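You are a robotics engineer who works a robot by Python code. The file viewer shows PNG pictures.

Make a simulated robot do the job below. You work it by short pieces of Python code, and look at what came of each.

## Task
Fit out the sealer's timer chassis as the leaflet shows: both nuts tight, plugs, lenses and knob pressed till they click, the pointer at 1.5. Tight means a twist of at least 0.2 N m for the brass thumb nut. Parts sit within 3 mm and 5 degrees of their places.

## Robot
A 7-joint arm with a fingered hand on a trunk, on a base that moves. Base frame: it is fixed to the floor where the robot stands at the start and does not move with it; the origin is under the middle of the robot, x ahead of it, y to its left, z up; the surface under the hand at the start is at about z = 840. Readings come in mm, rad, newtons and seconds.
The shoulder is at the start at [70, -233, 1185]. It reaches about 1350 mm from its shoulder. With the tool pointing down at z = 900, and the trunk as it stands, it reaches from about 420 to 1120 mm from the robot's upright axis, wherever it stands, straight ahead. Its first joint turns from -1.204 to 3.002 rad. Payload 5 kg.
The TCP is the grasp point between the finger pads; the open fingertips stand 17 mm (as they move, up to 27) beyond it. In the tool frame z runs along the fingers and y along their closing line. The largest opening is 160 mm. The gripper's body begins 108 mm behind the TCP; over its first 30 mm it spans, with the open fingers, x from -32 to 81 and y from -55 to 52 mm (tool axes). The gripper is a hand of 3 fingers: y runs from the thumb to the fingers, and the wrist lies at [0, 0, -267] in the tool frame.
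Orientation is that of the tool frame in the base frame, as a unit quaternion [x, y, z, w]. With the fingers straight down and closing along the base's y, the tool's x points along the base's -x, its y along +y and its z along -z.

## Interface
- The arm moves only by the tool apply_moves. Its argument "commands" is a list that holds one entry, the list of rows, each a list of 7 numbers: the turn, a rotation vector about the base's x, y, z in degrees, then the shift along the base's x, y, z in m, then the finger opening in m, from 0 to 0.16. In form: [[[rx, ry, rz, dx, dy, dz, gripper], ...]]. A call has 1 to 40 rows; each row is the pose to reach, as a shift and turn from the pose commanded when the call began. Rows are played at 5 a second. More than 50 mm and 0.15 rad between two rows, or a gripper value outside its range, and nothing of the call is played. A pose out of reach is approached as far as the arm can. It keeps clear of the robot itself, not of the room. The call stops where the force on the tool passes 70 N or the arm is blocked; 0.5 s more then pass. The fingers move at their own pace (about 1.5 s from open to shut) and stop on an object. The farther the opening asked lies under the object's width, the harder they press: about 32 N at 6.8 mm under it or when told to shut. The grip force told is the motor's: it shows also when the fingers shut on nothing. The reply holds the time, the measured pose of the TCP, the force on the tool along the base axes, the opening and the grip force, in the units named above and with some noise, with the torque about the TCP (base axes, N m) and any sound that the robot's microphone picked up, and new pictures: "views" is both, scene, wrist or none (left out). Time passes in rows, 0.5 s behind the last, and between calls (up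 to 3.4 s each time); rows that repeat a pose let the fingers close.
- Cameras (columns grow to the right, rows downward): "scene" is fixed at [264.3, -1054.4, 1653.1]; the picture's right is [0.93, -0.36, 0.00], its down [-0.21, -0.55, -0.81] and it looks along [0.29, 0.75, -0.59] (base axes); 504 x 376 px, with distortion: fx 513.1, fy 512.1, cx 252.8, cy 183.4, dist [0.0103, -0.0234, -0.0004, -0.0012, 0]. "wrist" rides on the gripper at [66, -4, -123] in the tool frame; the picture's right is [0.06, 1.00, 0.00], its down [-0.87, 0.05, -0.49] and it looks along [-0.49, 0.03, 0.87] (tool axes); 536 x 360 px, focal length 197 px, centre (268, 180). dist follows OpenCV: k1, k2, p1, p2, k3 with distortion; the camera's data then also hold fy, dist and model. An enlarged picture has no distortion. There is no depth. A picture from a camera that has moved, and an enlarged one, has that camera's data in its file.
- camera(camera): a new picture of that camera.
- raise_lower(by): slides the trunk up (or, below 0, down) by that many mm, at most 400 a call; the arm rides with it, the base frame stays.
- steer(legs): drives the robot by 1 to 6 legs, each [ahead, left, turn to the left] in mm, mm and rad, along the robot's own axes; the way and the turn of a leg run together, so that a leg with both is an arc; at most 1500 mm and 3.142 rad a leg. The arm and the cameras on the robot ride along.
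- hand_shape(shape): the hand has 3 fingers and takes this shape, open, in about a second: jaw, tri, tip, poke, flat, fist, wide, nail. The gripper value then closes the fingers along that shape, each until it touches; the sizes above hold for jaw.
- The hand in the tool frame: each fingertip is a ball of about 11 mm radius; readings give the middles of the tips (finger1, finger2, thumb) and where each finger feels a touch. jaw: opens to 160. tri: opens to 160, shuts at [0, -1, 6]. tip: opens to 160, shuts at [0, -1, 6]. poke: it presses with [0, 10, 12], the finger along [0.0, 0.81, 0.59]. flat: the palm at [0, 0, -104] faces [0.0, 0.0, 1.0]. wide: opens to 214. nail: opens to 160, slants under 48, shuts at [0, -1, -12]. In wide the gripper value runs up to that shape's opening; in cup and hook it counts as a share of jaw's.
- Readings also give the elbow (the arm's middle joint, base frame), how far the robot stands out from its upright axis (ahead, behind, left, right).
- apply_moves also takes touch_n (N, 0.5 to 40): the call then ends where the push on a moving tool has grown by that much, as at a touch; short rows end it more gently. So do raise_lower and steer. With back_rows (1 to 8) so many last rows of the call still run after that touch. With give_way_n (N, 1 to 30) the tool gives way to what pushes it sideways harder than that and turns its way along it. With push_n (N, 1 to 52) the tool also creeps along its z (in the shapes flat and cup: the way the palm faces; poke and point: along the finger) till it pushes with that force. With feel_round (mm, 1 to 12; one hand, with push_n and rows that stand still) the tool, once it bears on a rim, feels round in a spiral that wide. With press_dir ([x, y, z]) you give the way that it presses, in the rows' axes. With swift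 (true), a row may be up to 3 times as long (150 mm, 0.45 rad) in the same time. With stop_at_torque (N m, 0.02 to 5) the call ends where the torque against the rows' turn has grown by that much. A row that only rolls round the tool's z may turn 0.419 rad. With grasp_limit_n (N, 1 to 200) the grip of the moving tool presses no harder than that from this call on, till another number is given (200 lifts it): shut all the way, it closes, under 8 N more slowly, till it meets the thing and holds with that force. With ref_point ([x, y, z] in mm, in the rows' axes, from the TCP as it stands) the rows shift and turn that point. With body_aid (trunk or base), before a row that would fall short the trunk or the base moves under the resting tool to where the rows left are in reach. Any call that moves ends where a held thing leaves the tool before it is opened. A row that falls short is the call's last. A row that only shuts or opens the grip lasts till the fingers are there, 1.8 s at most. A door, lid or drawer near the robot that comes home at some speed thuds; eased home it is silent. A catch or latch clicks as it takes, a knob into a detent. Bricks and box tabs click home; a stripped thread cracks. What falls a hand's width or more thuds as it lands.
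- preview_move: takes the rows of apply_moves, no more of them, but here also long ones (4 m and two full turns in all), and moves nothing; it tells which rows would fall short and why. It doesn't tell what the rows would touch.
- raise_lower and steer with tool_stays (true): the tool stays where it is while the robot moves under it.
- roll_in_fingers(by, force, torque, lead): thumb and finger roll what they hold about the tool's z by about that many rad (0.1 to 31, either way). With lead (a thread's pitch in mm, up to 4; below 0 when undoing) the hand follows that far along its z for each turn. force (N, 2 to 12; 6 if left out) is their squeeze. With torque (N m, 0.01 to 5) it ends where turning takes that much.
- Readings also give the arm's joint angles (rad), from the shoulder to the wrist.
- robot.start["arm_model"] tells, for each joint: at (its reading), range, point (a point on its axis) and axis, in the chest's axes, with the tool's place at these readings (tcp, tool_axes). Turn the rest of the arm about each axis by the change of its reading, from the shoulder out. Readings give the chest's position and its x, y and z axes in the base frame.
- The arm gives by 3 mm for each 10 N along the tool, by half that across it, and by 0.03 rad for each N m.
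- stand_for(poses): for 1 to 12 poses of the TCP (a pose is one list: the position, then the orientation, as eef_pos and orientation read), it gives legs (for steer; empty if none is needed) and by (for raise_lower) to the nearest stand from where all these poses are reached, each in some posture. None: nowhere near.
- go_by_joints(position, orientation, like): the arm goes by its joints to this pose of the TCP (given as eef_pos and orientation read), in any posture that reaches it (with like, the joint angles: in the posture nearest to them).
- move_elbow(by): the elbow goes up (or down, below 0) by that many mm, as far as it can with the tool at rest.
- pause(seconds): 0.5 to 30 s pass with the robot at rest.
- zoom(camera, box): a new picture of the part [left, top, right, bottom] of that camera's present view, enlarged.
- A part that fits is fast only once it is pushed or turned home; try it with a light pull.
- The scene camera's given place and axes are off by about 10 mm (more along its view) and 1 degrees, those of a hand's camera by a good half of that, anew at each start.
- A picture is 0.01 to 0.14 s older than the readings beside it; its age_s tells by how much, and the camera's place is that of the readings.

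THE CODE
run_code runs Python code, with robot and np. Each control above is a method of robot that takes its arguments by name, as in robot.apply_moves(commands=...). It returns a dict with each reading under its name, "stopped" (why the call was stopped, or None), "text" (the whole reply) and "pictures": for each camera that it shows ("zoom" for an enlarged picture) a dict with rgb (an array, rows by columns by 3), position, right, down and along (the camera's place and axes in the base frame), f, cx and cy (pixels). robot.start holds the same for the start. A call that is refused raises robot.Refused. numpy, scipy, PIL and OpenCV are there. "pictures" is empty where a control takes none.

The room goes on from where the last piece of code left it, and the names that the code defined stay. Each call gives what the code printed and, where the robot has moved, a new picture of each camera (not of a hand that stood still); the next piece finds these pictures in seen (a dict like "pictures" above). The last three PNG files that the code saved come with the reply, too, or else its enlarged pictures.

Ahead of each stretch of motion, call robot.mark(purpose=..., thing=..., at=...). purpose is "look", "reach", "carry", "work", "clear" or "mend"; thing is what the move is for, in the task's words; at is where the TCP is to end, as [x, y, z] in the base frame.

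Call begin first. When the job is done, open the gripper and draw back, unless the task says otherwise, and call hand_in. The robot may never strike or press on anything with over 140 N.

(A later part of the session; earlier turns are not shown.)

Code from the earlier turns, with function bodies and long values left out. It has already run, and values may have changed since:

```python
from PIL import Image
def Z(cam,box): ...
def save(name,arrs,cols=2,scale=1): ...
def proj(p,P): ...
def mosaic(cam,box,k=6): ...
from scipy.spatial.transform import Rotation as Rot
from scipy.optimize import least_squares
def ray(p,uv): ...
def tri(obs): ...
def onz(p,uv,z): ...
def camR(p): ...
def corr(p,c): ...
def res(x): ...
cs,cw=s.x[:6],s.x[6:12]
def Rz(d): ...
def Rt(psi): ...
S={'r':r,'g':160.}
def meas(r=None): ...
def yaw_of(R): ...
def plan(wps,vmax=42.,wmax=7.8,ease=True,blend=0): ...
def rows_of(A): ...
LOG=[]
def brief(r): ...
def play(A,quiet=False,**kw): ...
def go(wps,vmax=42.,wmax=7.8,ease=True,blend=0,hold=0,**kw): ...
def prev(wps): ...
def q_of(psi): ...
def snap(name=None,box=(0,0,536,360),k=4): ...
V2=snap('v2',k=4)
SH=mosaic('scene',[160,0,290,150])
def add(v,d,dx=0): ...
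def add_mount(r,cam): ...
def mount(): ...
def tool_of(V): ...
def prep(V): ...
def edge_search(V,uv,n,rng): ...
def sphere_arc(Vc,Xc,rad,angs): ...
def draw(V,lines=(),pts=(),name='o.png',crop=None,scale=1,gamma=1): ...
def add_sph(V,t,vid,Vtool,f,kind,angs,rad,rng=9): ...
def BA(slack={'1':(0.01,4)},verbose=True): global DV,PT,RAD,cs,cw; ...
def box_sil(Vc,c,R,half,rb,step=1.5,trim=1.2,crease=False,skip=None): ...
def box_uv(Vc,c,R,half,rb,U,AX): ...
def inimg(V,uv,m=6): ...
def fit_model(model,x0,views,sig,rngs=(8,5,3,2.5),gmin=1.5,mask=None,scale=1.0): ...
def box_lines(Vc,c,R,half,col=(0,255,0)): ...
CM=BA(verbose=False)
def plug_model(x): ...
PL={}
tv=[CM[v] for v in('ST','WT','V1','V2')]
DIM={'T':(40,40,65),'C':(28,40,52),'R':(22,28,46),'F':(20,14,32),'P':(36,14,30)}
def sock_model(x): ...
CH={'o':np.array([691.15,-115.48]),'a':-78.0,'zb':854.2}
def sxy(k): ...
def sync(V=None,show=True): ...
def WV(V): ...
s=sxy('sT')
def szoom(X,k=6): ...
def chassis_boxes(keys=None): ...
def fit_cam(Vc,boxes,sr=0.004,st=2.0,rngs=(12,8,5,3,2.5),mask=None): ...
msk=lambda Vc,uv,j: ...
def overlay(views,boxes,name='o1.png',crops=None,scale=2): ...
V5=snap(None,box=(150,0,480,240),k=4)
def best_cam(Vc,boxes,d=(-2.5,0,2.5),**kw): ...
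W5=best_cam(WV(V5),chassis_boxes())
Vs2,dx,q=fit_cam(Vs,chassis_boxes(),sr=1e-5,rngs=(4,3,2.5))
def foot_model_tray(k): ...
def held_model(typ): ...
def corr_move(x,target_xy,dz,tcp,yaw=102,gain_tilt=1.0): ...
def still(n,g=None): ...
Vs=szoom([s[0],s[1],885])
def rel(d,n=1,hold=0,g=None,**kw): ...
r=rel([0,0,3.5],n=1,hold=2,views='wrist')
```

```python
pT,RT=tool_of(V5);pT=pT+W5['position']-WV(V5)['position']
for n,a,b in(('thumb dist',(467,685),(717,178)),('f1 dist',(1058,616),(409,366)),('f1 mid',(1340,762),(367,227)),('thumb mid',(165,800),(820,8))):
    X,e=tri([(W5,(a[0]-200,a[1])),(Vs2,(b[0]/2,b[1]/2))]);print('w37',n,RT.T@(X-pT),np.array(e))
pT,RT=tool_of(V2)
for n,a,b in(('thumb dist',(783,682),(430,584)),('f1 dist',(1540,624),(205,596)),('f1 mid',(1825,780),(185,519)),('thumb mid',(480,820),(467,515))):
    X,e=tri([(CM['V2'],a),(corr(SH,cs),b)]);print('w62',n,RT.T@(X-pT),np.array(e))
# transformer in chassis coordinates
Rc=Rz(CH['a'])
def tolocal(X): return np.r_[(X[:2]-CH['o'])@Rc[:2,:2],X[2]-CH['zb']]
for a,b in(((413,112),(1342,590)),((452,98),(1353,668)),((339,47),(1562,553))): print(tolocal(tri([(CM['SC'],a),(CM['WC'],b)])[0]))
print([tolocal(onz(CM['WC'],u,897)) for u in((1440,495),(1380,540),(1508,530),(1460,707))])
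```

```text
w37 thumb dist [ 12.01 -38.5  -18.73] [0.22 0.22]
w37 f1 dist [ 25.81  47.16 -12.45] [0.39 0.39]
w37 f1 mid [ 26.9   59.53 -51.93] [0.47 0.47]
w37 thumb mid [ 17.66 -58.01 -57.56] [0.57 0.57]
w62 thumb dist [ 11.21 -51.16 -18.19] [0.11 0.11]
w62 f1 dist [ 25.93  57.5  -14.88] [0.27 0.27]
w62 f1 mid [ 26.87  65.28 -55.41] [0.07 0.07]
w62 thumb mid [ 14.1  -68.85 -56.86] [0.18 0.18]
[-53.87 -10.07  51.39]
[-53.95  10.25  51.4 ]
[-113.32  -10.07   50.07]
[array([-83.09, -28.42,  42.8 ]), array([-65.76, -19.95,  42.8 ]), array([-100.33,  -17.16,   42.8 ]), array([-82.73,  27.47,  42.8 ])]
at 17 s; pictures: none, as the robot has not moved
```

```python
def nopic(): Image.fromarray(np.zeros((2,2,3),np.uint8)).save('x.png')
PTYP={'timer':'T','black':'C','24V':'R','12Va':'R','12Vb':'R','1A':'F','2A':'F','10Aa':'F','10Ab':'F','green':'P','purple':'P','count':'P'}
def tray_model(typ):
    w,d,H=DIM[typ]
    def m(x):
        return [(np.array([x[0],x[1],x[3]+(10+H)/2]),Rz(x[2]),np.array([w/2-.15,d/2-.15,(H-10)/2-.1]),1.0,None)]
    return m
for k in PTYP:
    if k=='timer': continue
    x,q,_=fit_model(tray_model(PTYP[k]),[*PL[k][:3],846.2],tv,[3,3,6,.05],rngs=(6,4,3,2.5));print(k,x,q,x[:3]-PL[k][:3]);PL[k][:3]=x[:3]
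def wzoom(X,k=4):
    c=robot.camera(camera='wrist')['pictures']['wrist'];u=proj(corr(c,cw),X)
    w,h=int(536/k),int(360/k);l=int(np.clip(u[0]-w/2,0,536-w));t=int(np.clip(u[1]-h/2,0,360-h))
    return Z('wrist',[l,t,l+w,t+h])
def look_part(k,show=True):
    typ=PTYP[k];H=DIM[typ][2]
    V=wzoom([PL[k][0],PL[k][1],846+H*.7]);W=WV(V);m=tray_model(typ);best=None
    for a in(-1.5,1.5):
        for b in(-1.5,1.5):
            x,q,_=fit_model(m,[PL[k][0]+a,PL[k][1]+b,PL[k][2],846.2],[W],[3,3,3,.7],rngs=(12,7,4,2.5))
            if best is None or q[0]*q[2]>best[1][0]*best[1][2]: best=(x,q)
    x,q=best;p,R=tool_of(V)
    print('part',k,x,q,'vs map',x[:3]-PL[k][:3],'| tool',p,'aim err',p-S['p'],'yaw %.2f'%yaw_of(R))
    if show: overlay([W],[(m(x)[0],(0,255,0))],crops=[(0,0,536,360)],scale=1.5)
    S['p']=p;return x
def leave_and_hover(prev_name,k,psi,open0,open1,zh,zup=965,thing=None,shift=(0,0,0),xy=None,zhi=None):
    xy=PL[k][:2] if xy is None else xy
    p=S['p']+np.array(shift,float)
    robot.mark(purpose='clear',thing=prev_name,at=[*map(float,p[:2]),zup])
    A=np.array([[*p,0,0,0,open0]]*2)
    play(A,quiet=True)
    print('opened',S['r']['grip_width'],S['r']['contact_force'])
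    robot.mark(purpose='reach',thing=thing or k,at=[float(xy[0]),float(xy[1]),float(zh)])
    zhi=zhi or max(zup,zh+25)
    return go([([p[0],p[1],zup],None,open0),([xy[0],xy[1],zhi],psi,open1),([xy[0],xy[1],zh],psi,open1)],blend=.6)
S['p']=np.array([692.3,-114.5,908.7])
r=leave_and_hover('TIMER plug','black',PL['black'][2],54,54,922,zup=968,thing='black COUNT plug',shift=(0,0,-1.5))
xb=look_part('black')
```

```text
black [713.85 147.18  65.06 846.14] (444, 0.41427330347985847, 0.9256756756756757) [-0.01 -0.03  0.04]
24V [428.77 288.3   43.35 846.21] (169, 0.4003108613408651, 0.8106508875739645) [0.03 0.   0.04]
12Va [747.8  275.85   5.2  845.96] (333, 0.3737526025816793, 0.9279279279279279) [ 0.07  0.11 -0.09]
12Vb [663.61 107.5  -66.26 846.41] (276, 0.34947194833317546, 0.8985507246376812) [ 0.01  0.06 -0.28]
1A [591.71 338.78 -14.6  846.2 ] (166, 0.39325991808317273, 0.8554216867469879) [-0.02  0.04 -0.72]
2A [779.03 140.26 -70.69 846.18] (216, 0.40298667698153384, 0.8333333333333334) [ 0.09  0.06 -0.17]
10Aa [546.27 207.69  56.28 846.22] (216, 0.607284595338788, 0.9166666666666666) [-0.02  0.    0.12]
10Ab [530.29 139.47  45.26 846.2 ] (99, 0.32828201921412054, 0.9393939393939394) [-0.1  -0.5   0.03]
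green [695.31 420.91  74.43 845.12] (281, 0.41116388845227814, 0.9359430604982206) [-0.    0.08 -0.09]
purple [859.28 199.27  71.32 846.21] (245, 0.43613966919083674, 0.8122448979591836) [ 0.13  0.07 -0.11]
count [571.73 128.11 -62.36 846.21] (216, 0.5133520863557706, 0.9120370370370371) [-0.05  0.09  0.1 ]
opened 55.6 [-0.7, -0.7, -0.4]
t 20.9 p [710.5 148.6 921.1] yaw 65.19 tilt [0.25 0.03] F [-0.1, 0.3, 0.1] T [0.0, 0.02, -0.02] w 55.6 gf 0.0 stop None
    fingertips: [[15.4, 36.5, 6.0], [-15.6, 36.8, 5.1], [-0.1, -39.5, 4.4]]
    joints allow a turn about the tool's z of: [2.618, -3.665]
part black [713.91 148.06  65.08 845.99] (124, 0.2971961042378414, 0.9838709677419355) vs map [0.07 0.88 0.02] | tool [710.15 148.25 920.91] aim err [-3.7   1.07 -1.09] yaw 65.15
at 21 s; pictures: scene, wrist, o1.png
```

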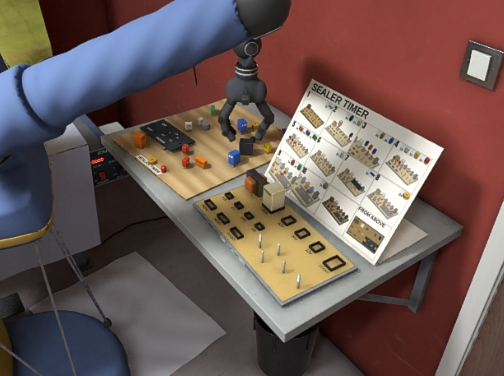

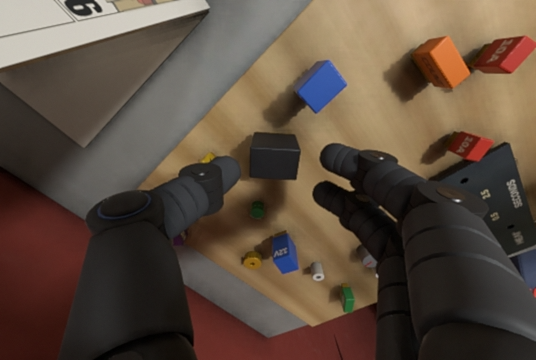

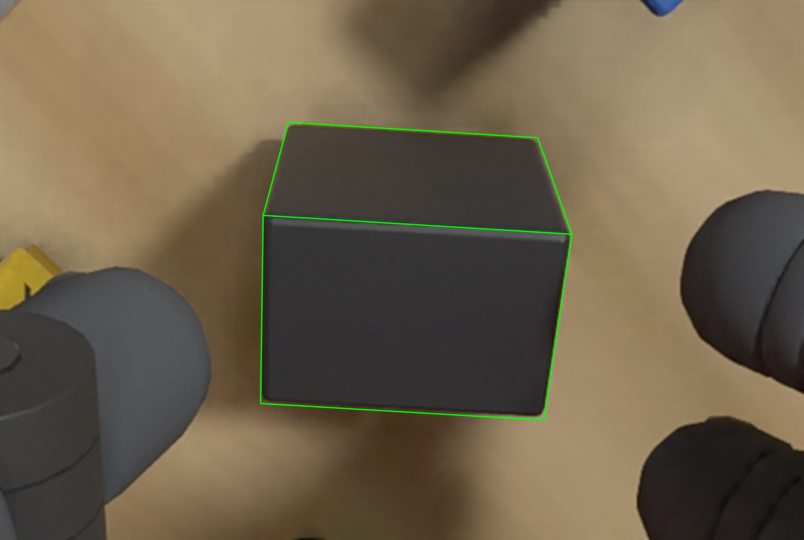

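```python
def descend(x,psi,z,op,off=0.0,R=None):
    R=Rt(psi) if R is None else R
    t=np.array([x[0],x[1],z])-R[:,1]*off*np.array([1,1,0])
    mid=np.r_[t[:2],z+0.45*(S['p'][2]-z)]
    return go([(mid,R,op),(t,R,op)],vmax=14,ease=True,quiet=True)
r=descend(xb,xb[2],891,50);brief(r)
xb=look_part('black')
print('offset in tool axes',S['R'].T@(np.r_[xb[:2],0]-np.r_[S['p'][:2],0]))
```

```text
t 22.3 p [717.4 147.3 890.2] yaw 65.19 tilt [ 0.32 -0.07] F [0.9, 0.3, -0.3] T [-0.03, -0.01, -0.02] w 48.9 gf 0.0 stop None
    fingertips: [[15.1, 36.0, 7.0], [-14.6, 35.7, 7.0], [0.6, -37.3, 5.3]]
    joints allow a turn about the tool's z of: [2.618, -3.665]
part black [713.38 147.11  65.23 846.19] (124, 0.31607051499755934, 0.9516129032258065) vs map [-0.47 -0.07  0.17] | tool [716.18 147.37 891.02] aim err [ 2.26 -0.69  0.02] yaw 65.18
offset in tool axes [1.41 2.43 0.  ]
at 22 s; pictures: scene, wrist, o1.png
```

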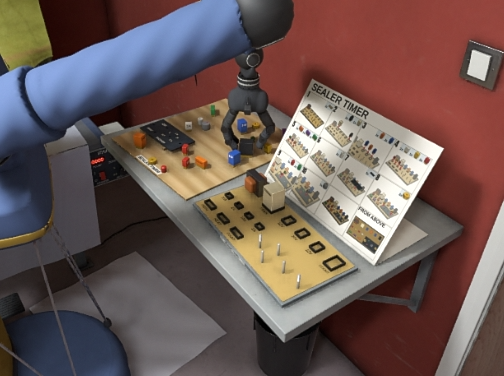

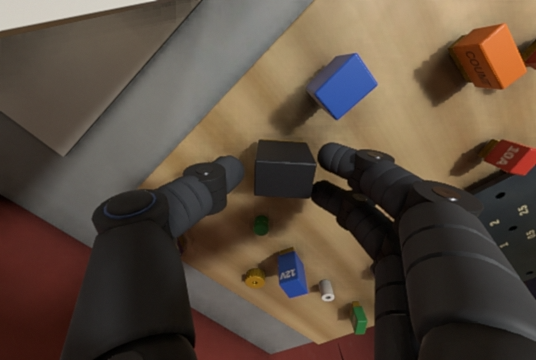

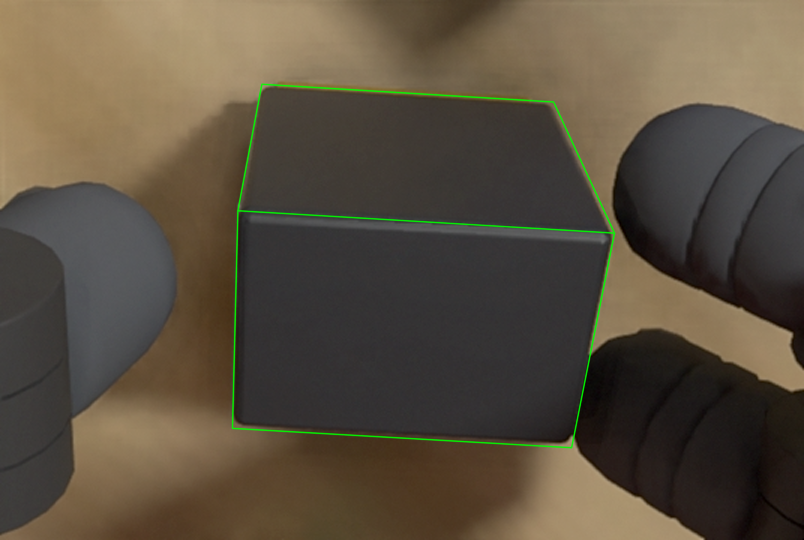

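```python
for r_ in LOG: print(r_['clock'],r_['eef_pos'],r_['chest position'],r_['chest axes'][2],r_['robot x, y, heading'],r_['trunk travel left (down, up)'][0],r_['joint angles'])
am=robot.start['arm_model']
def fk(q):
    R=np.eye(3);t=np.zeros(3)
    for i in range(7):
        Ri=Rot.from_rotvec(np.array(am['axis'][i])*(q[i]-am['at'][i])).as_matrix();p=np.array(am['point'][i])
        t=t+R@(p-Ri@p);R=R@Ri
    return R@np.array(am['tcp'])+t,R@np.array(am['tool_axes']).T
for r_ in LOG:
    p,R=fk(r_['joint angles']);print(np.array(r_['chest position'])+np.array(r_['chest axes']).T@p-r_['eef_pos'])
nopic()
```

```text
5.5 [658.8, 275.5, 975.6] [5.7, 108.5, 1183.2] [0.0044, -0.0012, 1.0] [0.6, 106.1, -0.002] -575.0 [2.218, 0.037, -2.046, 1.805, -0.984, 0.527, 0.579]
7.1 [657.2, 257.9, 903.3] [5.7, 108.3, 1183.7] [0.0045, -0.0014, 1.0] [0.6, 106.1, -0.002] -575.0 [2.138, 0.037, -2.098, 1.84, -0.949, 0.421, 0.62]
8.4 [660.7, 262.8, 901.5] [5.9, 108.4, 1183.7] [0.0047, -0.0013, 1.0] [0.6, 106.1, -0.002] -575.0 [2.135, 0.03, -2.098, 1.831, -0.949, 0.421, 0.62]
12.0 [691.8, -114.8, 920.9] [4.6, 105.7, 1184.3] [0.0044, -0.0039, 1.0] [0.6, 106.1, -0.002] -575.0 [2.183, 0.668, -2.21, 2.028, -1.157, 0.314, -0.508]
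14.0 [691.2, -112.8, 912.0] [4.6, 105.4, 1184.2] [0.0044, -0.0042, 1.0] [0.6, 106.1, -0.002] -575.0 [2.168, 0.653, -2.21, 2.021, -1.168, 0.311, -0.489]
15.3 [692.7, -113.8, 906.4] [3.9, 105.2, 1184.7] [0.003, -0.0038, 1.0] [0.6, 106.1, -0.002] -575.0 [2.157, 0.654, -2.21, 2.019, -1.164, 0.298, -0.49]
16.2 [692.9, -113.9, 906.8] [4.5, 106.5, 1185.7] [0.0039, -0.0038, 1.0] [0.6, 106.2, -0.002] -575.0 [2.157, 0.656, -2.208, 2.021, -1.166, 0.302, -0.492]
16.9 [692.6, -114.8, 907.2] [4.6, 105.3, 1184.6] [0.0046, -0.004, 1.0] [0.6, 106.1, -0.002] -575.0 [2.159, 0.656, -2.206, 2.023, -1.168, 0.302, -0.49]
18.4 [689.8, -115.9, 907.2] [4.3, 105.4, 1184.7] [0.0043, -0.0039, 1.0] [0.6, 106.1, -0.002] -575.0 [2.159, 0.658, -2.206, 2.025, -1.169, 0.3, -0.49]
20.9 [710.5, 148.6, 921.1] [4.0, 106.5, 1185.4] [0.0048, -0.0025, 1.0] [0.6, 106.1, -0.002] -575.0 [2.033, 0.267, -1.984, 1.838, -1.182, 0.347, 0.41]
22.3 [717.4, 147.3, 890.2] [6.8, 107.3, 1185.6] [0.005, -0.0023, 1.0] [0.6, 106.1, -0.002] -575.0 [2.004, 0.258, -2.012, 1.826, -1.155, 0.316, 0.403]
[-3.64  2.66  2.53]
[-3.87  3.04  2.45]
[-5.32  2.24  2.85]
[-3.79  3.04  3.59]
[-3.96  1.49  4.09]
[-4.02  1.79  4.72]
[-5.74  3.45  5.2 ]
[-5.96  3.6   4.89]
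[-3.99  3.8   4.94]
[-6.49  2.12  3.52]
[-4.73  3.46  5.66]
at 22 s; pictures: none, as the robot has not moved
```

```python
def close_on(x,psi=None,z=None,op=None,lim=25,off=0.0,R=None,gain=1.0):
    R=R if R is not None else (S['R'] if psi is None else Rt(psi))
    t=np.array([x[0],x[1],S['p'][2] if z is None else z])-R[:,1]*off*np.array([1,1,0])
    t=S['p']+gain*(t-S['p'])
    A=plan([(t,R,S['g'] if op is None else op)]);A=np.r_[A,A[-1:],A[-1:]];A[-1,6]=0
    return play(A,grasp_limit_n=lim)
r=close_on(xb,op=45)
def inhand(typ,guess,views=None,sig=(3,3,2,4,3,3),show=True,extra=()):
    hm=held_model(typ);best=None
    V=wzoom(np.array(guess[:3])+[0,0,DIM[typ][2]*.7]);W=WV(V)
    for a in(-1.5,1.5):
        for b in(-1.5,1.5):
            x,q,_=fit_model(hm,np.array(guess)+[a,b,0,0,0,0],[W],sig,rngs=(12,7,4,2.5),mask=msk)
            if best is None or q[0]*q[2]>best[1][0]*best[1][2]: best=(x,q)
    x,q=best;p,R=tool_of(V)
    Rp=hm(x)[0][1]
    S['hold']=(typ,R.T@(x[:3]-p),R.T@Rp)
    print('in hand',x,q,'foot in tool',S['hold'][1],'tool',p,'aim err',p-S['p'])
    if show: overlay([W],[(hm(x)[0],(0,255,0))],crops=[(0,0,536,360)],scale=1.5)
    return x
x=inhand('C',[xb[0],xb[1],846.2,xb[2],0,0])
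```

```text
t 23.8 p [713.6 147.9 892.2] yaw 65.19 tilt [0.25 0.03] F [-0.1, 0.6, -0.5] T [0.0, 0.0, 0.0] w 37.0 gf 25.0 stop None
    mean force: [-0.14, -0.01, 0.14]
    fingertips: [[15.1, 26.7, 5.9], [-14.7, 27.1, 5.9], [0.4, -29.0, 3.1]]
    touch: [[13.1, 20.4, 6.8], [-14.1, 20.0, 6.7], [-0.4, -19.9, 4.6]]
    joints allow a turn about the tool's z of: [2.618, -3.665]
in hand [715.36 147.01 846.44  65.32   0.07  -0.76] (115, 0.30166716476847355, 0.8521739130434782) foot in tool [ 0.1  -0.87 44.69] tool [714.42 147.39 891.13] aim err [1.05 0.28 0.11]
at 24 s; pictures: scene, wrist, o1.png
```

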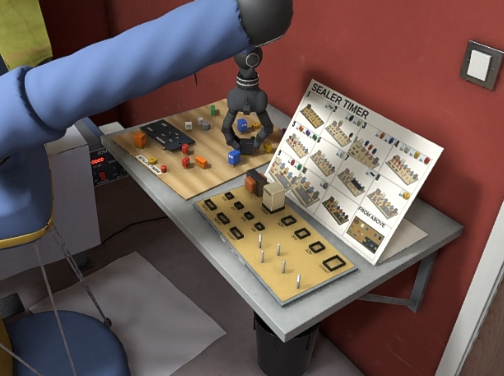

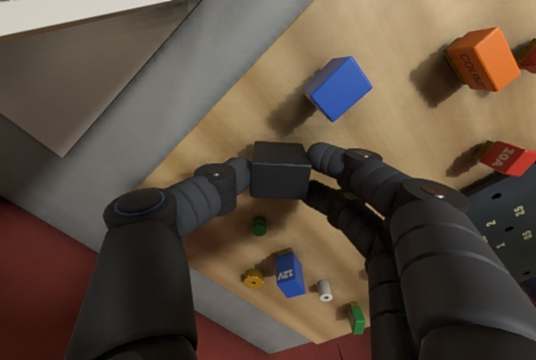

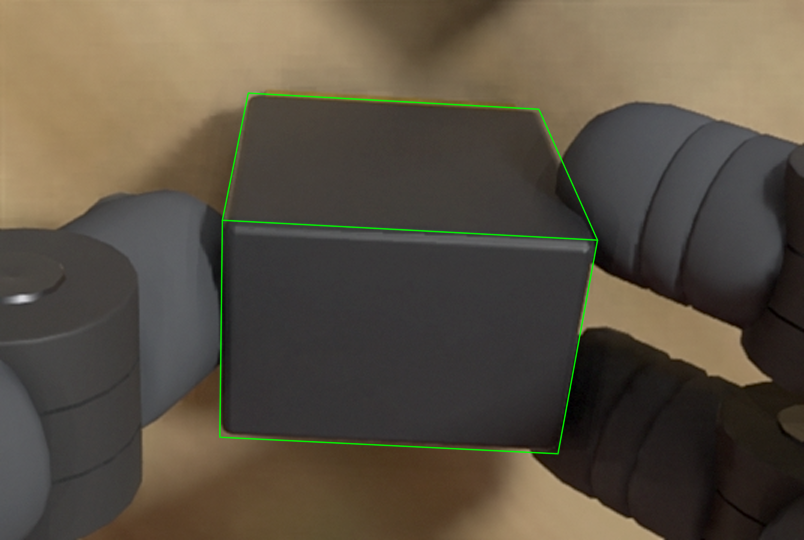

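```python
def tcp_for(sock,zfoot,yaw=102):
    typ,f,Rp=S['hold']
    # tool orientation that leaves the part's tilt as is, with the right yaw
    Rw=S['R']@Rp; a=np.degrees(np.arctan2(Rw[1,0],Rw[0,0]))
    psi=yaw_of(S['R']); d0=(yaw-psi+180)%360-180; e=(psi-a+45)%90-45
    R=Rz(d0+e)@S['R']
    return np.r_[sxy(sock),zfoot]-R@f,R
def carry(thing,sock,zfoot_clear,yaw=102,zh=868,via=None,zend=None):
    typ,f,Rp=S['hold'];t,R=tcp_for(sock,zh,yaw);p=S['p'].copy();zc=zfoot_clear+f[2]
    ze=zc if zend is None else zend+f[2]
    robot.mark(purpose='carry',thing=thing,at=[float(t[0]),float(t[1]),float(t[2]-15)])
    w=[([p[0],p[1],zc],None,None)]+[([v[0],v[1],zc],v[2],None) for v in(via or [])]+[([t[0],t[1],ze],R,None),(t,R,None)]
    A=plan(w,blend=.6)
    A=np.r_[A[:-1],(A[-2:-1]*.25+A[-1:]*.75),A[-1:]]
    return play(A)
def at_socket(sock,sig=(3,3,3,3,2,2),zexp=None,use_scene=True):
    typ,f,Rp=S['hold'];hm=held_model(typ)
    V=snap(None,box=(140,20,400,195),k=4);W0=WV(V)
    W=best_cam(W0,chassis_boxes(),sr=0.002)
    dW=W['position']-W0['position'];Rd=camR(W)@camR(W0).T
    p,R=tool_of(V);p=W['position']+Rd@(p-W0['position']);R=Rd@R
    Rw=R@Rp;a=np.degrees(np.arctan2(Rw[1,0],Rw[0,0]));tl=np.degrees([-Rw[1,2],Rw[0,2]])
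    g=np.r_[p+R@f,a,tl]
    Vs=szoom(np.r_[sxy(sock),880]);Vs,dx,q=fit_cam(Vs,chassis_boxes(),sr=1e-5,st=1.0,rngs=(4,3,2.5))
    xw,qw,_=fit_model(hm,g,[W],sig,rngs=(8,5,3,2.5),mask=msk)
    x,q,_=fit_model(hm,xw,[W,Vs],sig,rngs=(4,3,2.5),mask=msk)
    print(' pred',g,'\n wrist',xw,qw,'\n both ',x,q,'scene shift',dx[3:],'\n off',x[:2]-sxy(sock),'tool',p,'aim err',p-S['p'])
    overlay([W,Vs],[(b,(0,255,0)) for b in hm(x)]+[(b,(255,0,0)) for b in chassis_boxes()])
    S['p']=p;S['held_x']=x;S['hold']=(typ,R.T@(x[:3]-p),R.T@hm(x)[0][1])
    return x
r=carry('black COUNT plug','sC',935,zend=920)
x=at_socket('sC')
```

```text
t 27.7 p [ 736.3 -351.   915.3] yaw 102.18 tilt [0.23 0.11] F [-0.9, 0.8, -1.3] T [0.02, 0.04, -0.02] w 36.7 gf 25.1 stop None
    fingertips: [[15.1, 26.7, 5.9], [-14.7, 27.1, 5.9], [0.4, -29.0, 3.1]]
    touch: [[14.4, 20.3, 5.6], [-14.3, 19.6, 5.6], [0.6, -19.8, 3.5]]
    joints allow a turn about the tool's z of: [4.014, -1.92]
 cam fit: rot [ 0.01 -0.01 -0.  ] shift(base) [-1.33 -1.04  3.8 ] (79, 0.5, 0.76)
 pred [ 737.57 -352.01  873.23  102.22    0.44   -0.64] 
 wrist [ 737.97 -352.16  873.6   102.22    0.24   -1.13] (89, 0.26910804759647183, 0.9101123595505618) 
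 both  [ 737.42 -351.48  870.23  103.26    0.8    -0.56] (219, 0.5338649762378633, 0.7579908675799086) scene shift [ 0.18 -0.16 -0.5 ] 
 off [-3.63 -1.25] tool [ 736.53 -352.21  917.91] aim err [-3.64 -1.89  5.23]
at 28 s; pictures: scene, wrist, o1.png
```

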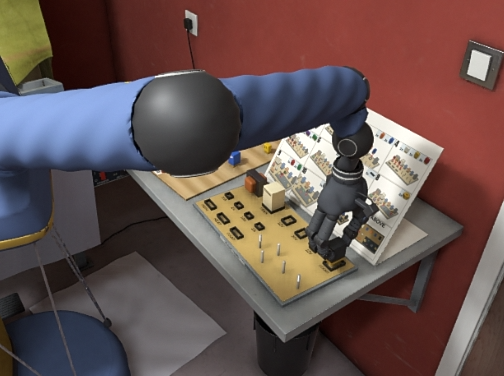

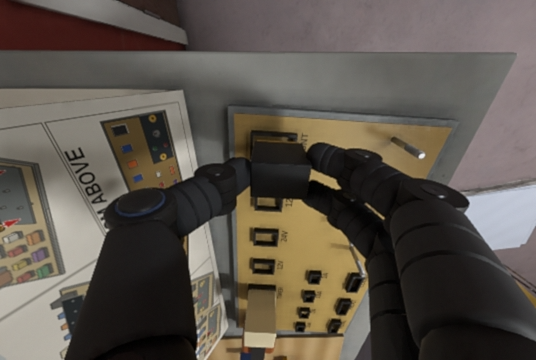

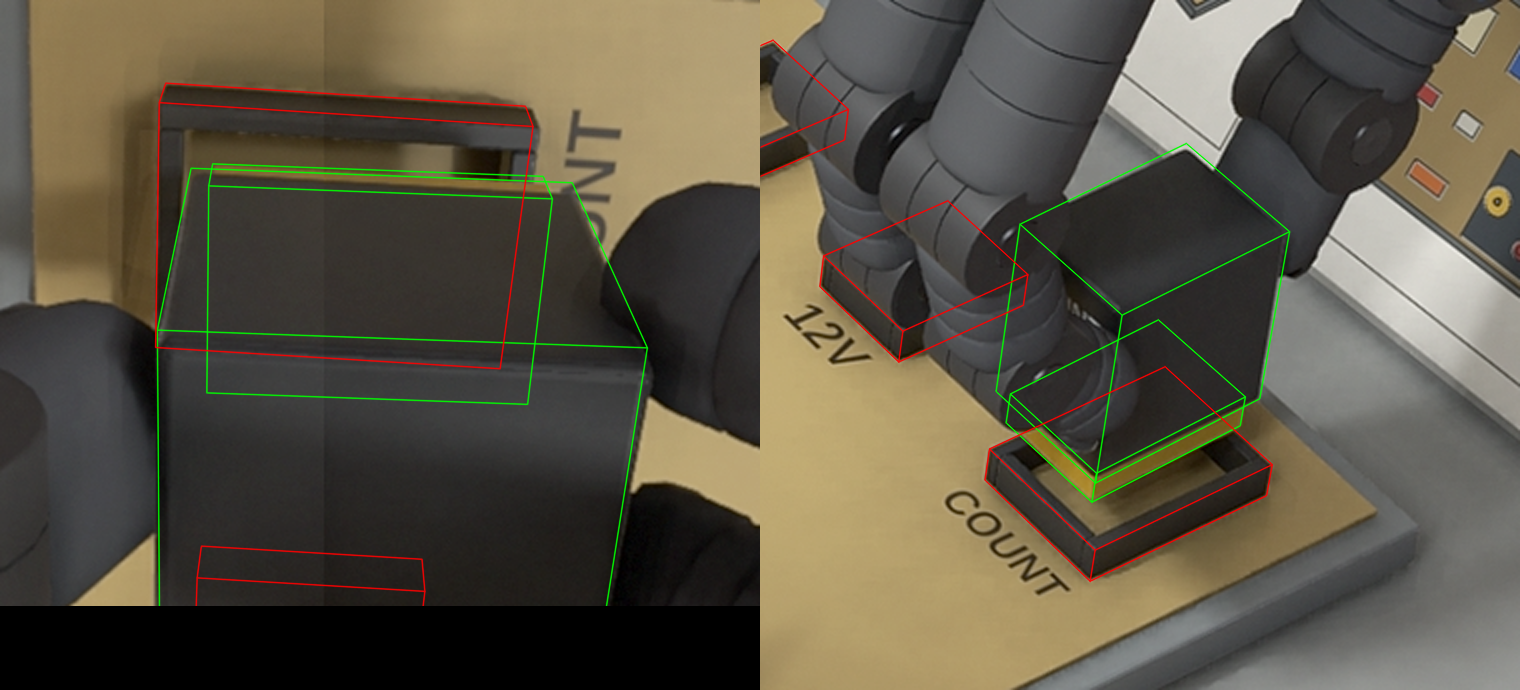

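```python
def fit_cam(Vc,boxes,sr=0.002,st=0.7,rngs=(12,8,5,3,2.5),mask=None,x=None,pw=2.5):
    x=np.zeros(6) if x is None else np.array(x,float);sig=np.array([sr]*3+[st]*3)
    for rng in rngs:
        c=corr(Vc,x);data=[]
        for j,b in enumerate(boxes):
            if (b[0]-c['position'])@c['along']<30: continue
            U,AX=box_sil(c,*b[:4],skip=b[4],step=1.5 if max(b[2])<60 else 4);uv,n=box_uv(c,*b[:4],U,AX);ok=inimg(c,uv)
            if mask: ok&=mask(c,uv,b[0])
            if ok.sum()<3: continue
            e,g=edge_search(c,uv[ok],n[ok],rng);k=g>2.5
            if k.sum(): data.append((b,U[ok][k],AX[ok][k],e[k]))
        def res(x):
            c=corr(Vc,x);r=[x/sig*pw]
            for b,U,AX,e in data:
                uv,n=box_uv(c,*b[:4],U,AX);r.append(((uv-e)*n).sum(1))
            return np.concatenate(r)
        def loss(z):
            rho=np.array([np.log1p(z),1/(1+z),-1/(1+z)**2]);rho[:,:6]=[z[:6],np.ones(6),np.zeros(6)];return rho
        s=least_squares(res,x,loss=loss,f_scale=max(.7,rng/4),x_scale=sig);x=s.x
    rr=np.abs(s.fun[6:])
    return corr(Vc,x),x,(len(rr),round(float(np.median(rr)),2),round(float((rr<1.2).mean()),2))
def best_cam(Vc,boxes,d=(-1.5,0,1.5),**kw):
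    best=None
    for a in d:
        for b in d:
            W,dx,q=fit_cam(Vc,boxes,rngs=(6,4,2.5),x=[0,0,0,a,b,0],**kw);sc=q[0]*q[2]
            if best is None or sc>best[0]: best=(sc,W,q,dx)
    W=best[1]
    print(' cam fit: rot',np.degrees(best[3][:3]),'shift(base)',W['position']-Vc['position'],best[2])
    return W
def WVavg(V):
    """corrected wrist camera, its place averaged with the last TCP reading"""
    W=WV(V);p,R=tool_of(V);d=(meas()[0]-p)/2
    W['position']=W['position']+d;return W,p+d,R
def at_socket(sock,sig=(3,3,3,3,2,2),use_scene=True,box=(150,10,410,340)):
    typ,f,Rp=S['hold'];hm=held_model(typ)
    V=snap(None,box=box,k=4);W0,p,R=WVavg(V)
    W=best_cam(W0,chassis_boxes())
    Rd=camR(W)@camR(W0).T
    p=W['position']+Rd@(p-W0['position']);R=Rd@R
    Rw=R@Rp;a=np.degrees(np.arctan2(Rw[1,0],Rw[0,0]));tl=np.degrees([-Rw[1,2],Rw[0,2]])
    g=np.r_[p+R@f,a,tl]
    Vs=szoom(np.r_[sxy(sock),880]);Vs,dx,q=fit_cam(Vs,chassis_boxes(),sr=1e-5,st=1.0,rngs=(4,3,2.5))
    xw,qw,_=fit_model(hm,g,[W],sig,rngs=(10,6,3,2.5),mask=msk)
    x,q,_=fit_model(hm,xw,[W,Vs] if use_scene else [W],sig,rngs=(4,3,2.5),mask=msk)
    print(' pred',g,'\n wrist',xw,qw,'\n both ',x,q,'scene shift',dx[3:],'\n off',x[:2]-sxy(sock),'tool',p,'aim err',p-S['p'])
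    overlay([W,Vs],[(b,(0,255,0)) for b in hm(x)]+[(b,(255,0,0)) for b in chassis_boxes()])
    S['p']=p;S['held_x']=x;S['hold']=(typ,R.T@(x[:3]-p),R.T@hm(x)[0][1]);S['W']=W;S['Vs']=Vs
    return x
S['hold']=('C',np.array([0.1,-0.87,44.69]),S['R'].T@Rz(102.1))
x=at_socket('sC')
```

```text
cam fit: rot [ 0.02  0.14 -0.07] shift(base) [-0.05  0.01 -0.38] (713, 0.27, 0.94)
 pred [ 737.66 -351.05  869.63  102.45    0.1    -0.11] 
 wrist [ 738.   -351.04  869.84  102.27    0.6    -0.91] (114, 0.2517488916014433, 0.9122807017543859) 
 both  [ 737.9  -351.02  869.61  102.35    0.45   -0.82] (246, 0.3224348154488978, 0.9308943089430894) scene shift [ 0.2  -0.13 -0.34] 
 off [-3.15 -0.79] tool [ 736.7  -351.22  914.32] aim err [ 0.17  0.99 -3.59]
at 28 s; pictures: o1.png
```

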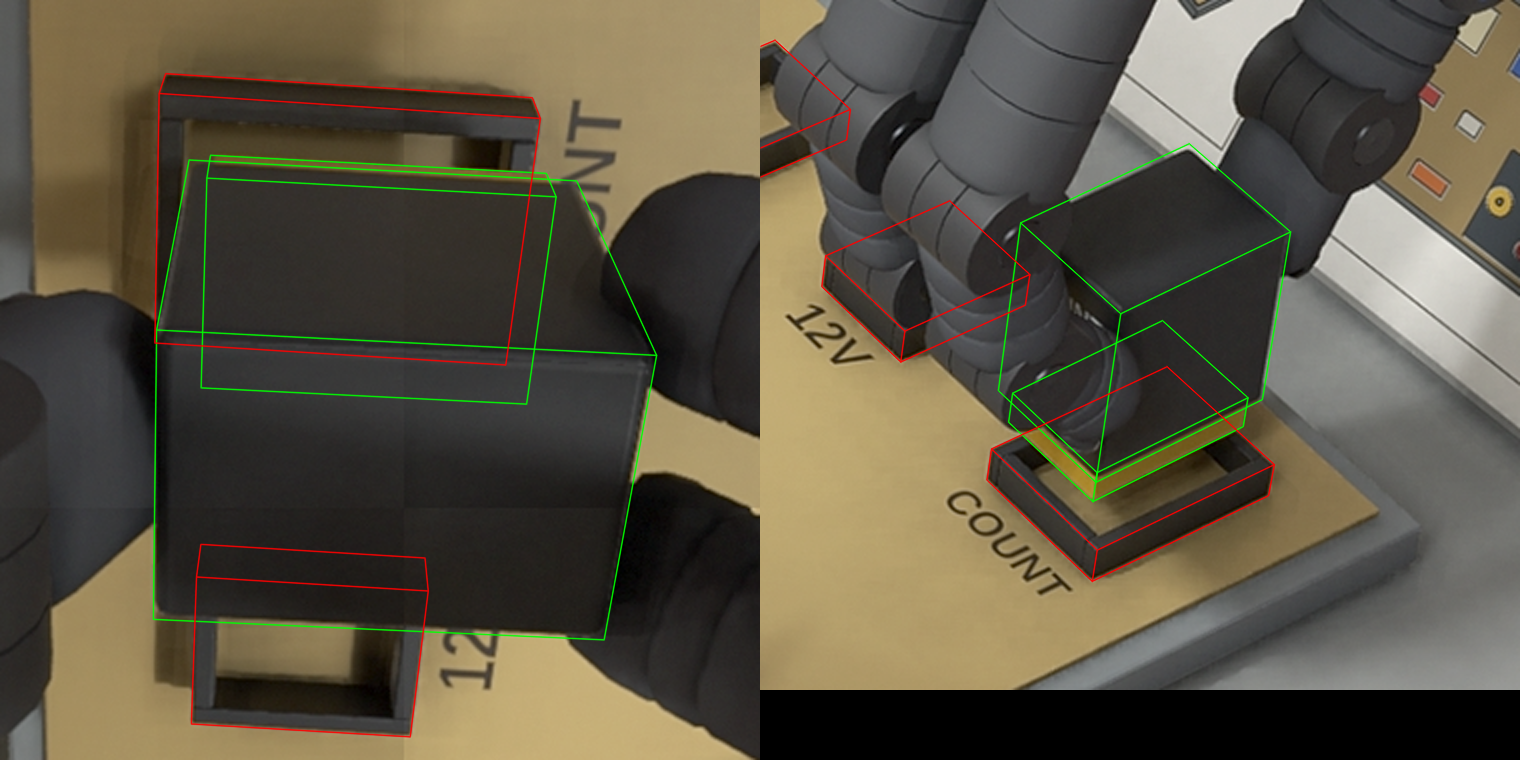

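```python
def align(sock,zfoot=864.7,gain_tilt=0.0,gain=1.0,yaw=102):
    x=S['held_x'];d,dR=corr_move(x,sxy(sock),zfoot-x[2],S['p'],yaw=yaw,gain_tilt=gain_tilt);d[:2]*=gain
    P1=S['p']+d;R1=dR@S['R']
    return go([(S['p']+d*[1,1,.4],R1,None),(P1,R1,None)],vmax=3.5,ease=False)
r=align('sC')
x=at_socket('sC')
```

```text
t 28.5 p [ 742.6 -350.7  910.1] yaw 101.70 tilt [ 0.25 -0.06] F [0.5, -0.1, -0.7] T [-0.01, 0.02, 0.04] w 36.7 gf 24.8 stop None
    fingertips: [[15.1, 26.7, 5.9], [-14.7, 27.1, 5.9], [0.4, -29.0, 3.1]]
    touch: [[14.5, 19.9, 5.9], [-14.3, 20.0, 5.8], [0.5, -19.8, 4.1]]
    joints allow a turn about the tool's z of: [4.014, -1.92]
 cam fit: rot [-0.02  0.06  0.  ] shift(base) [0.13 0.3  0.01] (675, 0.29, 0.93)
 pred [ 743.32 -350.45  865.11  101.84    0.49   -0.76] 
 wrist [ 742.94 -350.46  864.6   101.66    0.01   -0.61] (113, 0.31538898146424565, 0.911504424778761) 
 both  [ 743.03 -350.49  864.85  101.58    0.19   -0.63] (243, 0.3885188684651099, 0.9423868312757202) scene shift [ 0.2  -0.14 -0.36] 
 off [ 1.98 -0.25] tool [ 742.17 -350.67  909.82] aim err [ 2.33 -0.25  0.41]
at 28 s; pictures: scene, wrist, o1.png
```

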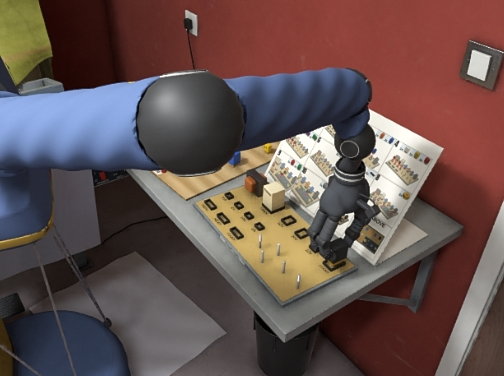

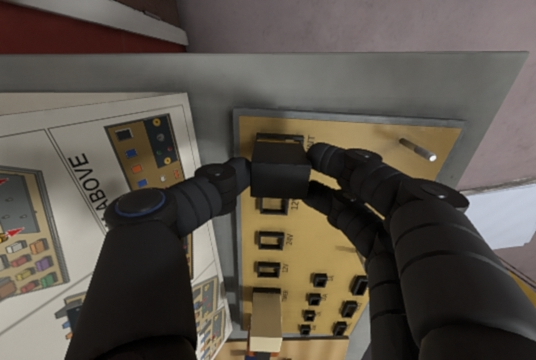

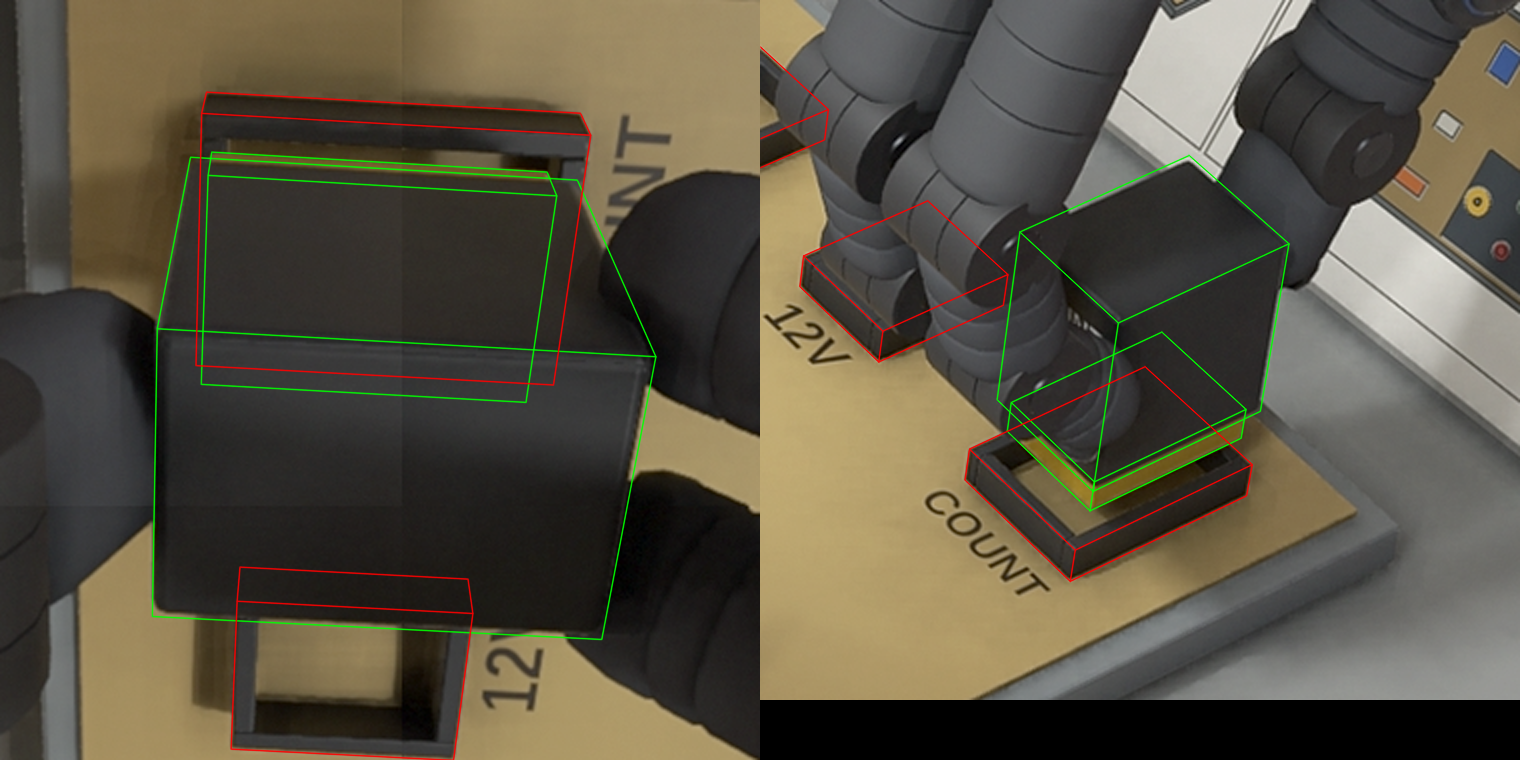

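```python
def lower_in(sock,thing,gain_tilt=0.0,gain=1.0,touch=6,yaw=102):
    x=S['held_x'];d,dR=corr_move(x,sxy(sock),0,S['p'],yaw=yaw,gain_tilt=gain_tilt);d[:2]*=gain
    f=S['hold'][1];R1=dR@S['R'];P1=S['p']+d
    robot.mark(purpose='work',thing=thing,at=[float(P1[0]),float(P1[1]),float(852.2+f[2])])
    gap=x[2]-862.2
    r=go([(P1-[0,0,max(0,gap-2)*.5],R1,None),(P1-[0,0,gap+10],R1,None)],vmax=2.5,ease=False,touch_n=touch)
    zf=meas(r)[0][2]-f[2];print('foot at %.1f (rim 862.2, home 852.2)'%zf)
    return zf
def press_pull(force=22,n=5,pull=True):
    r=play(still(n),push_n=force);f=S['hold'][1]
    zf=meas(r)[0][2]-f[2];snapd='snap' in r['text'] or 'click' in r['text'];print('foot at %.1f'%zf,'snap',snapd)
    if pull and snapd:
        up=(r['contact_force'][2]+3.5)/2.25
        p0=S['p'].copy();r=rel([0,0,up],n=3,hold=2);print('rise',meas(r)[0][2]-p0[2])
        S['p']=(meas(r)[0]+p0)/2;S['p'][2]=meas(r)[0][2]-r['mean force'][2]/2.3
    return snapd
zf=lower_in('sC','black COUNT plug',gain=.85)
if zf<859: press_pull()
Vs=szoom(np.r_[sxy('sC'),880]);Image.fromarray(Vs['rgb']).save('vs.png')
```

```text
t 30.2 p [ 740.7 -350.   902.1] yaw 102.34 tilt [0.14 0.18] F [-0.9, -0.1, 0.4] T [-0.03, 0.05, -0.04] w 36.6 gf 25.0 stop stopped in row 6: the force on the tool changed by as much as was asked; the commanded pose now lies on the row's line, as far along as the tool got
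    fingertips: [[15.1, 26.7, 5.9], [-14.7, 27.1, 5.9], [0.4, -29.0, 3.1]]
    touch: [[13.5, 20.1, 5.4], [-13.4, 20.0, 5.9], [-0.2, -20.9, 3.4]]
    joints allow a turn about the tool's z of: [4.014, -1.92]
    stopped in row 6: the force on the tool changed by as much as was asked; the commanded pose now lies on the row's line, as far along as the tool got
foot at 857.1 (rim 862.2, home 852.2)
t 31.4 p [ 741.8 -348.2  896.8] yaw 102.34 tilt [0.07 0.09] F [-2.2, -2.5, 17.5] T [-0.04, 0.1, 0.0] w 37.3 gf 24.5 stop None
    mean force: [-2.81, -1.65, 10.89]
    fingertips: [[14.9, 27.7, 5.0], [-14.7, 27.1, 5.9], [0.4, -28.0, 3.4]]
    touch: [[14.7, 19.7, 5.2], [-14.1, 20.0, 6.8], [0.0, -19.8, 4.4]]
    joints allow a turn about the tool's z of: [4.014, -1.92]
    heard: snap
foot at 851.8 snap True
t 32.5 p [ 740.3 -350.5  896.7] yaw 102.34 tilt [-0.02  0.16] F [-3.5, -1.5, -1.3] T [-0.06, 0.08, 0.01] w 37.2 gf 25.2 stop None
    mean force: [-3.28, -0.78, 0.83]
    fingertips: [[14.6, 27.8, 6.3], [-14.6, 28.0, 5.6], [0.4, -28.0, 3.4]]
    touch: [[13.6, 19.7, 5.6], [-14.6, 20.4, 6.0], [0.2, -19.5, 4.2]]
    joints allow a turn about the tool's z of: [4.014, -1.92]
rise -0.09999999999990905
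at 33 s; pictures: scene, wrist, vs.png
```

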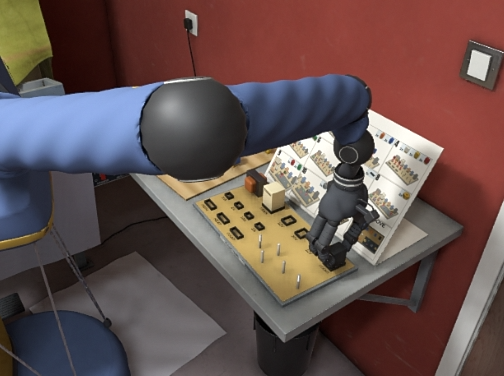

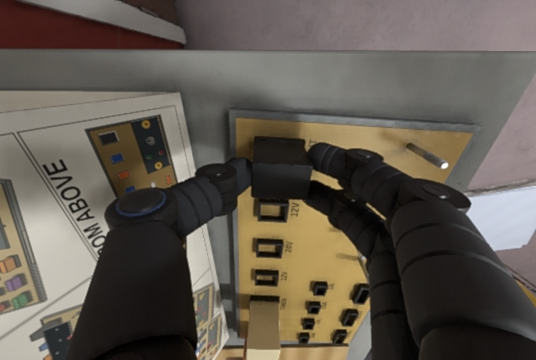

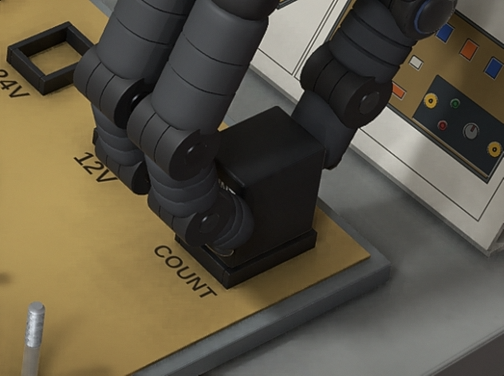

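```python
r=rel([0,0,2],n=1,hold=2)
assert r['mean force'][2]<-1.5
S['p']=np.array([741.2,-350.0,meas(r)[0][2]-r['mean force'][2]/2.3])
def with_tail(w,tail=(10,5.5,2.5,.8,0),**kw):
    p,o,g=w[-1];p=np.array(p,float)
    A=plan(w[:-1]+[(p+[0,0,tail[0]+7],o,g)],**kw)
    B=np.repeat(A[-1:],len(tail),0);B[:,2]=p[2]+np.array(tail)
    return np.r_[A,B]
def leave_and_hover(prev_name,k,psi,open0,open1,zh,zup=965,thing=None,shift=(0,0,-1.2),xy=None,zhi=None,via=None):
    xy=PL[k][:2] if xy is None else xy
    p=S['p']+np.array(shift,float)
    robot.mark(purpose='clear',thing=prev_name,at=[*map(float,p[:2]),float(zup)])
    play(np.array([[*p,0,0,0,open0]]*2),quiet=True)
    print('opened',S['r']['grip_width'],S['r']['contact_force'])
    robot.mark(purpose='reach',thing=thing or k,at=[float(xy[0]),float(xy[1]),float(zh)])
    zhi=zhi or max(zup,zh+30)
    return play(with_tail([([p[0],p[1],zup],None,open0)]+(via or [])+[([xy[0],xy[1],zhi],psi,open1),([xy[0],xy[1],zh],psi,open1)],blend=.6))
def carry(thing,sock,zfoot_clear,yaw=102,zh=867,via=None,zend=None):
    typ,f,Rp=S['hold'];t,R=tcp_for(sock,zh,yaw);p=S['p'].copy();zc=zfoot_clear+f[2]
    ze=zc if zend is None else zend+f[2]
    robot.mark(purpose='carry',thing=thing,at=[float(t[0]),float(t[1]),float(t[2]-15)])
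    w=[([p[0],p[1],zc],None,None)]+[([v[0],v[1],zc],v[2],None) for v in(via or [])]+[([t[0],t[1],ze],R,None),(t,R,None)]
    return play(with_tail(w,blend=.6))
def look_part(k,show=True):
    typ=PTYP[k];H=DIM[typ][2]
    V=wzoom([PL[k][0],PL[k][1],846+H*.7]);W,p,R=WVavg(V);m=tray_model(typ);best=None
    for a in(-1.5,1.5):
        for b in(-1.5,1.5):
            x,q,_=fit_model(m,[PL[k][0]+a,PL[k][1]+b,PL[k][2],846.2],[W],[3,3,3,.7],rngs=(12,7,4,2.5))
            if best is None or q[0]*q[2]>best[1][0]*best[1][2]: best=(x,q)
    x,q=best
    print('part',k,x,q,'vs map',x[:3]-PL[k][:3],'| tool',p,'aim err',p-S['p'],'yaw %.2f'%yaw_of(R),'| part in tool xy',(R.T@(np.r_[x[:2],p[2]-8]-p))[:2])
    if show: overlay([W],[(m(x)[0],(0,255,0))],crops=[(0,0,536,360)],scale=1.5)
    S['p']=p;return x
r=leave_and_hover('black COUNT plug','12Vb',PL['12Vb'][2]+180,52,42,914,zup=955,thing='12V relay')
xb=look_part('12Vb')
```

```text
t 33.2 p [ 740.2 -350.5  896.9] yaw 102.34 tilt [-0.02  0.16] F [-2.2, -0.5, -3.6] T [0.01, 0.09, 0.02] w 37.3 gf 24.8 stop None
    mean force: [-2.4, -0.47, -3.06]
    fingertips: [[14.6, 27.8, 6.3], [-14.6, 28.0, 5.6], [0.4, -28.0, 3.4]]
    touch: [[13.8, 18.9, 6.1], [-14.2, 19.6, 6.6], [-0.7, -20.0, 4.4]]
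    joints allow a turn about the tool's z of: [4.014, -1.92]
opened 47.1 [0.1, -0.2, -0.4]
t 38.2 p [664.6 108.1 915.5] yaw 113.67 tilt [-0.06 -0.1 ] F [-0.1, 0.3, 0.4] T [-0.01, 0.02, 0.01] w 41.3 gf 0.1 stop None
    fingertips: [[15.2, 32.5, 6.6], [-14.6, 31.7, 5.8], [-0.5, -33.0, 5.0]]
    joints allow a turn about the tool's z of: [3.316, -2.793]
part 12Vb [663.92 108.36 -65.38 845.7 ] (92, 0.26110397286149656, 0.9891304347826086) vs map [0.31 0.86 0.87] | tool [664.17 108.02 915.33] aim err [0.56 0.52 1.33] yaw 113.85 | part in tool xy [-0.41  0.07]
at 38 s; pictures: scene, wrist, o1.png
```

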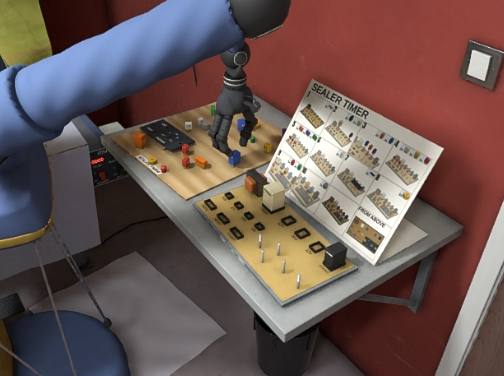

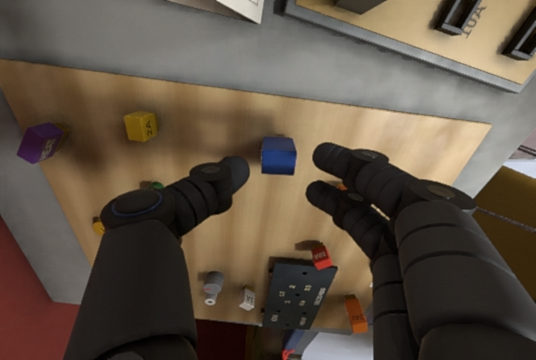

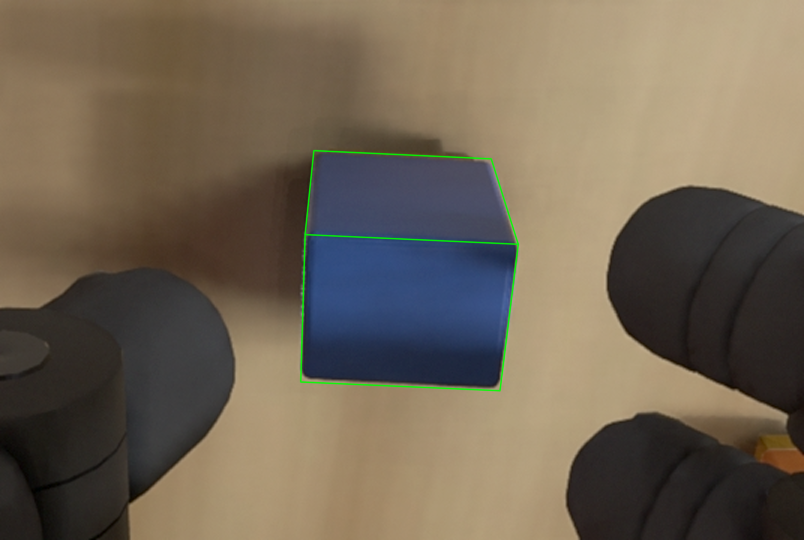

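```python
def grasp(x,psi,z,op,lim=25,off=0.0,R=None):
    R=Rt(psi) if R is None else R
    t=np.array([x[0],x[1],z])-R[:,1]*off*np.array([1,1,0])
    dz=S['p'][2]-z;rv=Rot.from_matrix(R@S['R'].T).as_rotvec();rows=[]
    for f,fl in((.25,.7),(.58,1),(.82,1),(.95,1),(1,1)):
        rows.append([*(S['p'][:2]+fl*(t[:2]-S['p'][:2])),S['p'][2]-f*dz,*(rv*fl),S['g']+(op-S['g'])*f])
    rows.append(rows[-1][:6]+[0])
    return play(np.array(rows),grasp_limit_n=lim)
r=grasp(xb,xb[2]+180,886.5,38)
x=inhand('R',[xb[0],xb[1],846.2,xb[2],0,0])
```

```text
t 40.5 p [662.9 108.5 885.3] yaw 114.34 tilt [-0.1   0.06] F [1.3, 0.0, 0.1] T [0.0, 0.02, -0.02] w 22.8 gf 24.7 stop None
    fingertips: [[14.8, 21.7, 6.0], [-14.7, 21.8, 5.6], [0.6, -21.9, 4.3]]
    touch: [[10.6, 14.1, 7.0], [-10.9, 15.1, 6.2], [-0.1, -12.8, 3.9]]
    joints allow a turn about the tool's z of: [3.316, -2.793]
in hand [665.01 109.79 845.86 -64.9    0.78  -1.15] (85, 0.22762859416184658, 0.8352941176470589) foot in tool [ 0.3  -0.66 39.08] tool [664.42 109.7  884.95] aim err [ 0.5   1.35 -1.55]
at 40 s; pictures: scene, wrist, o1.png
```

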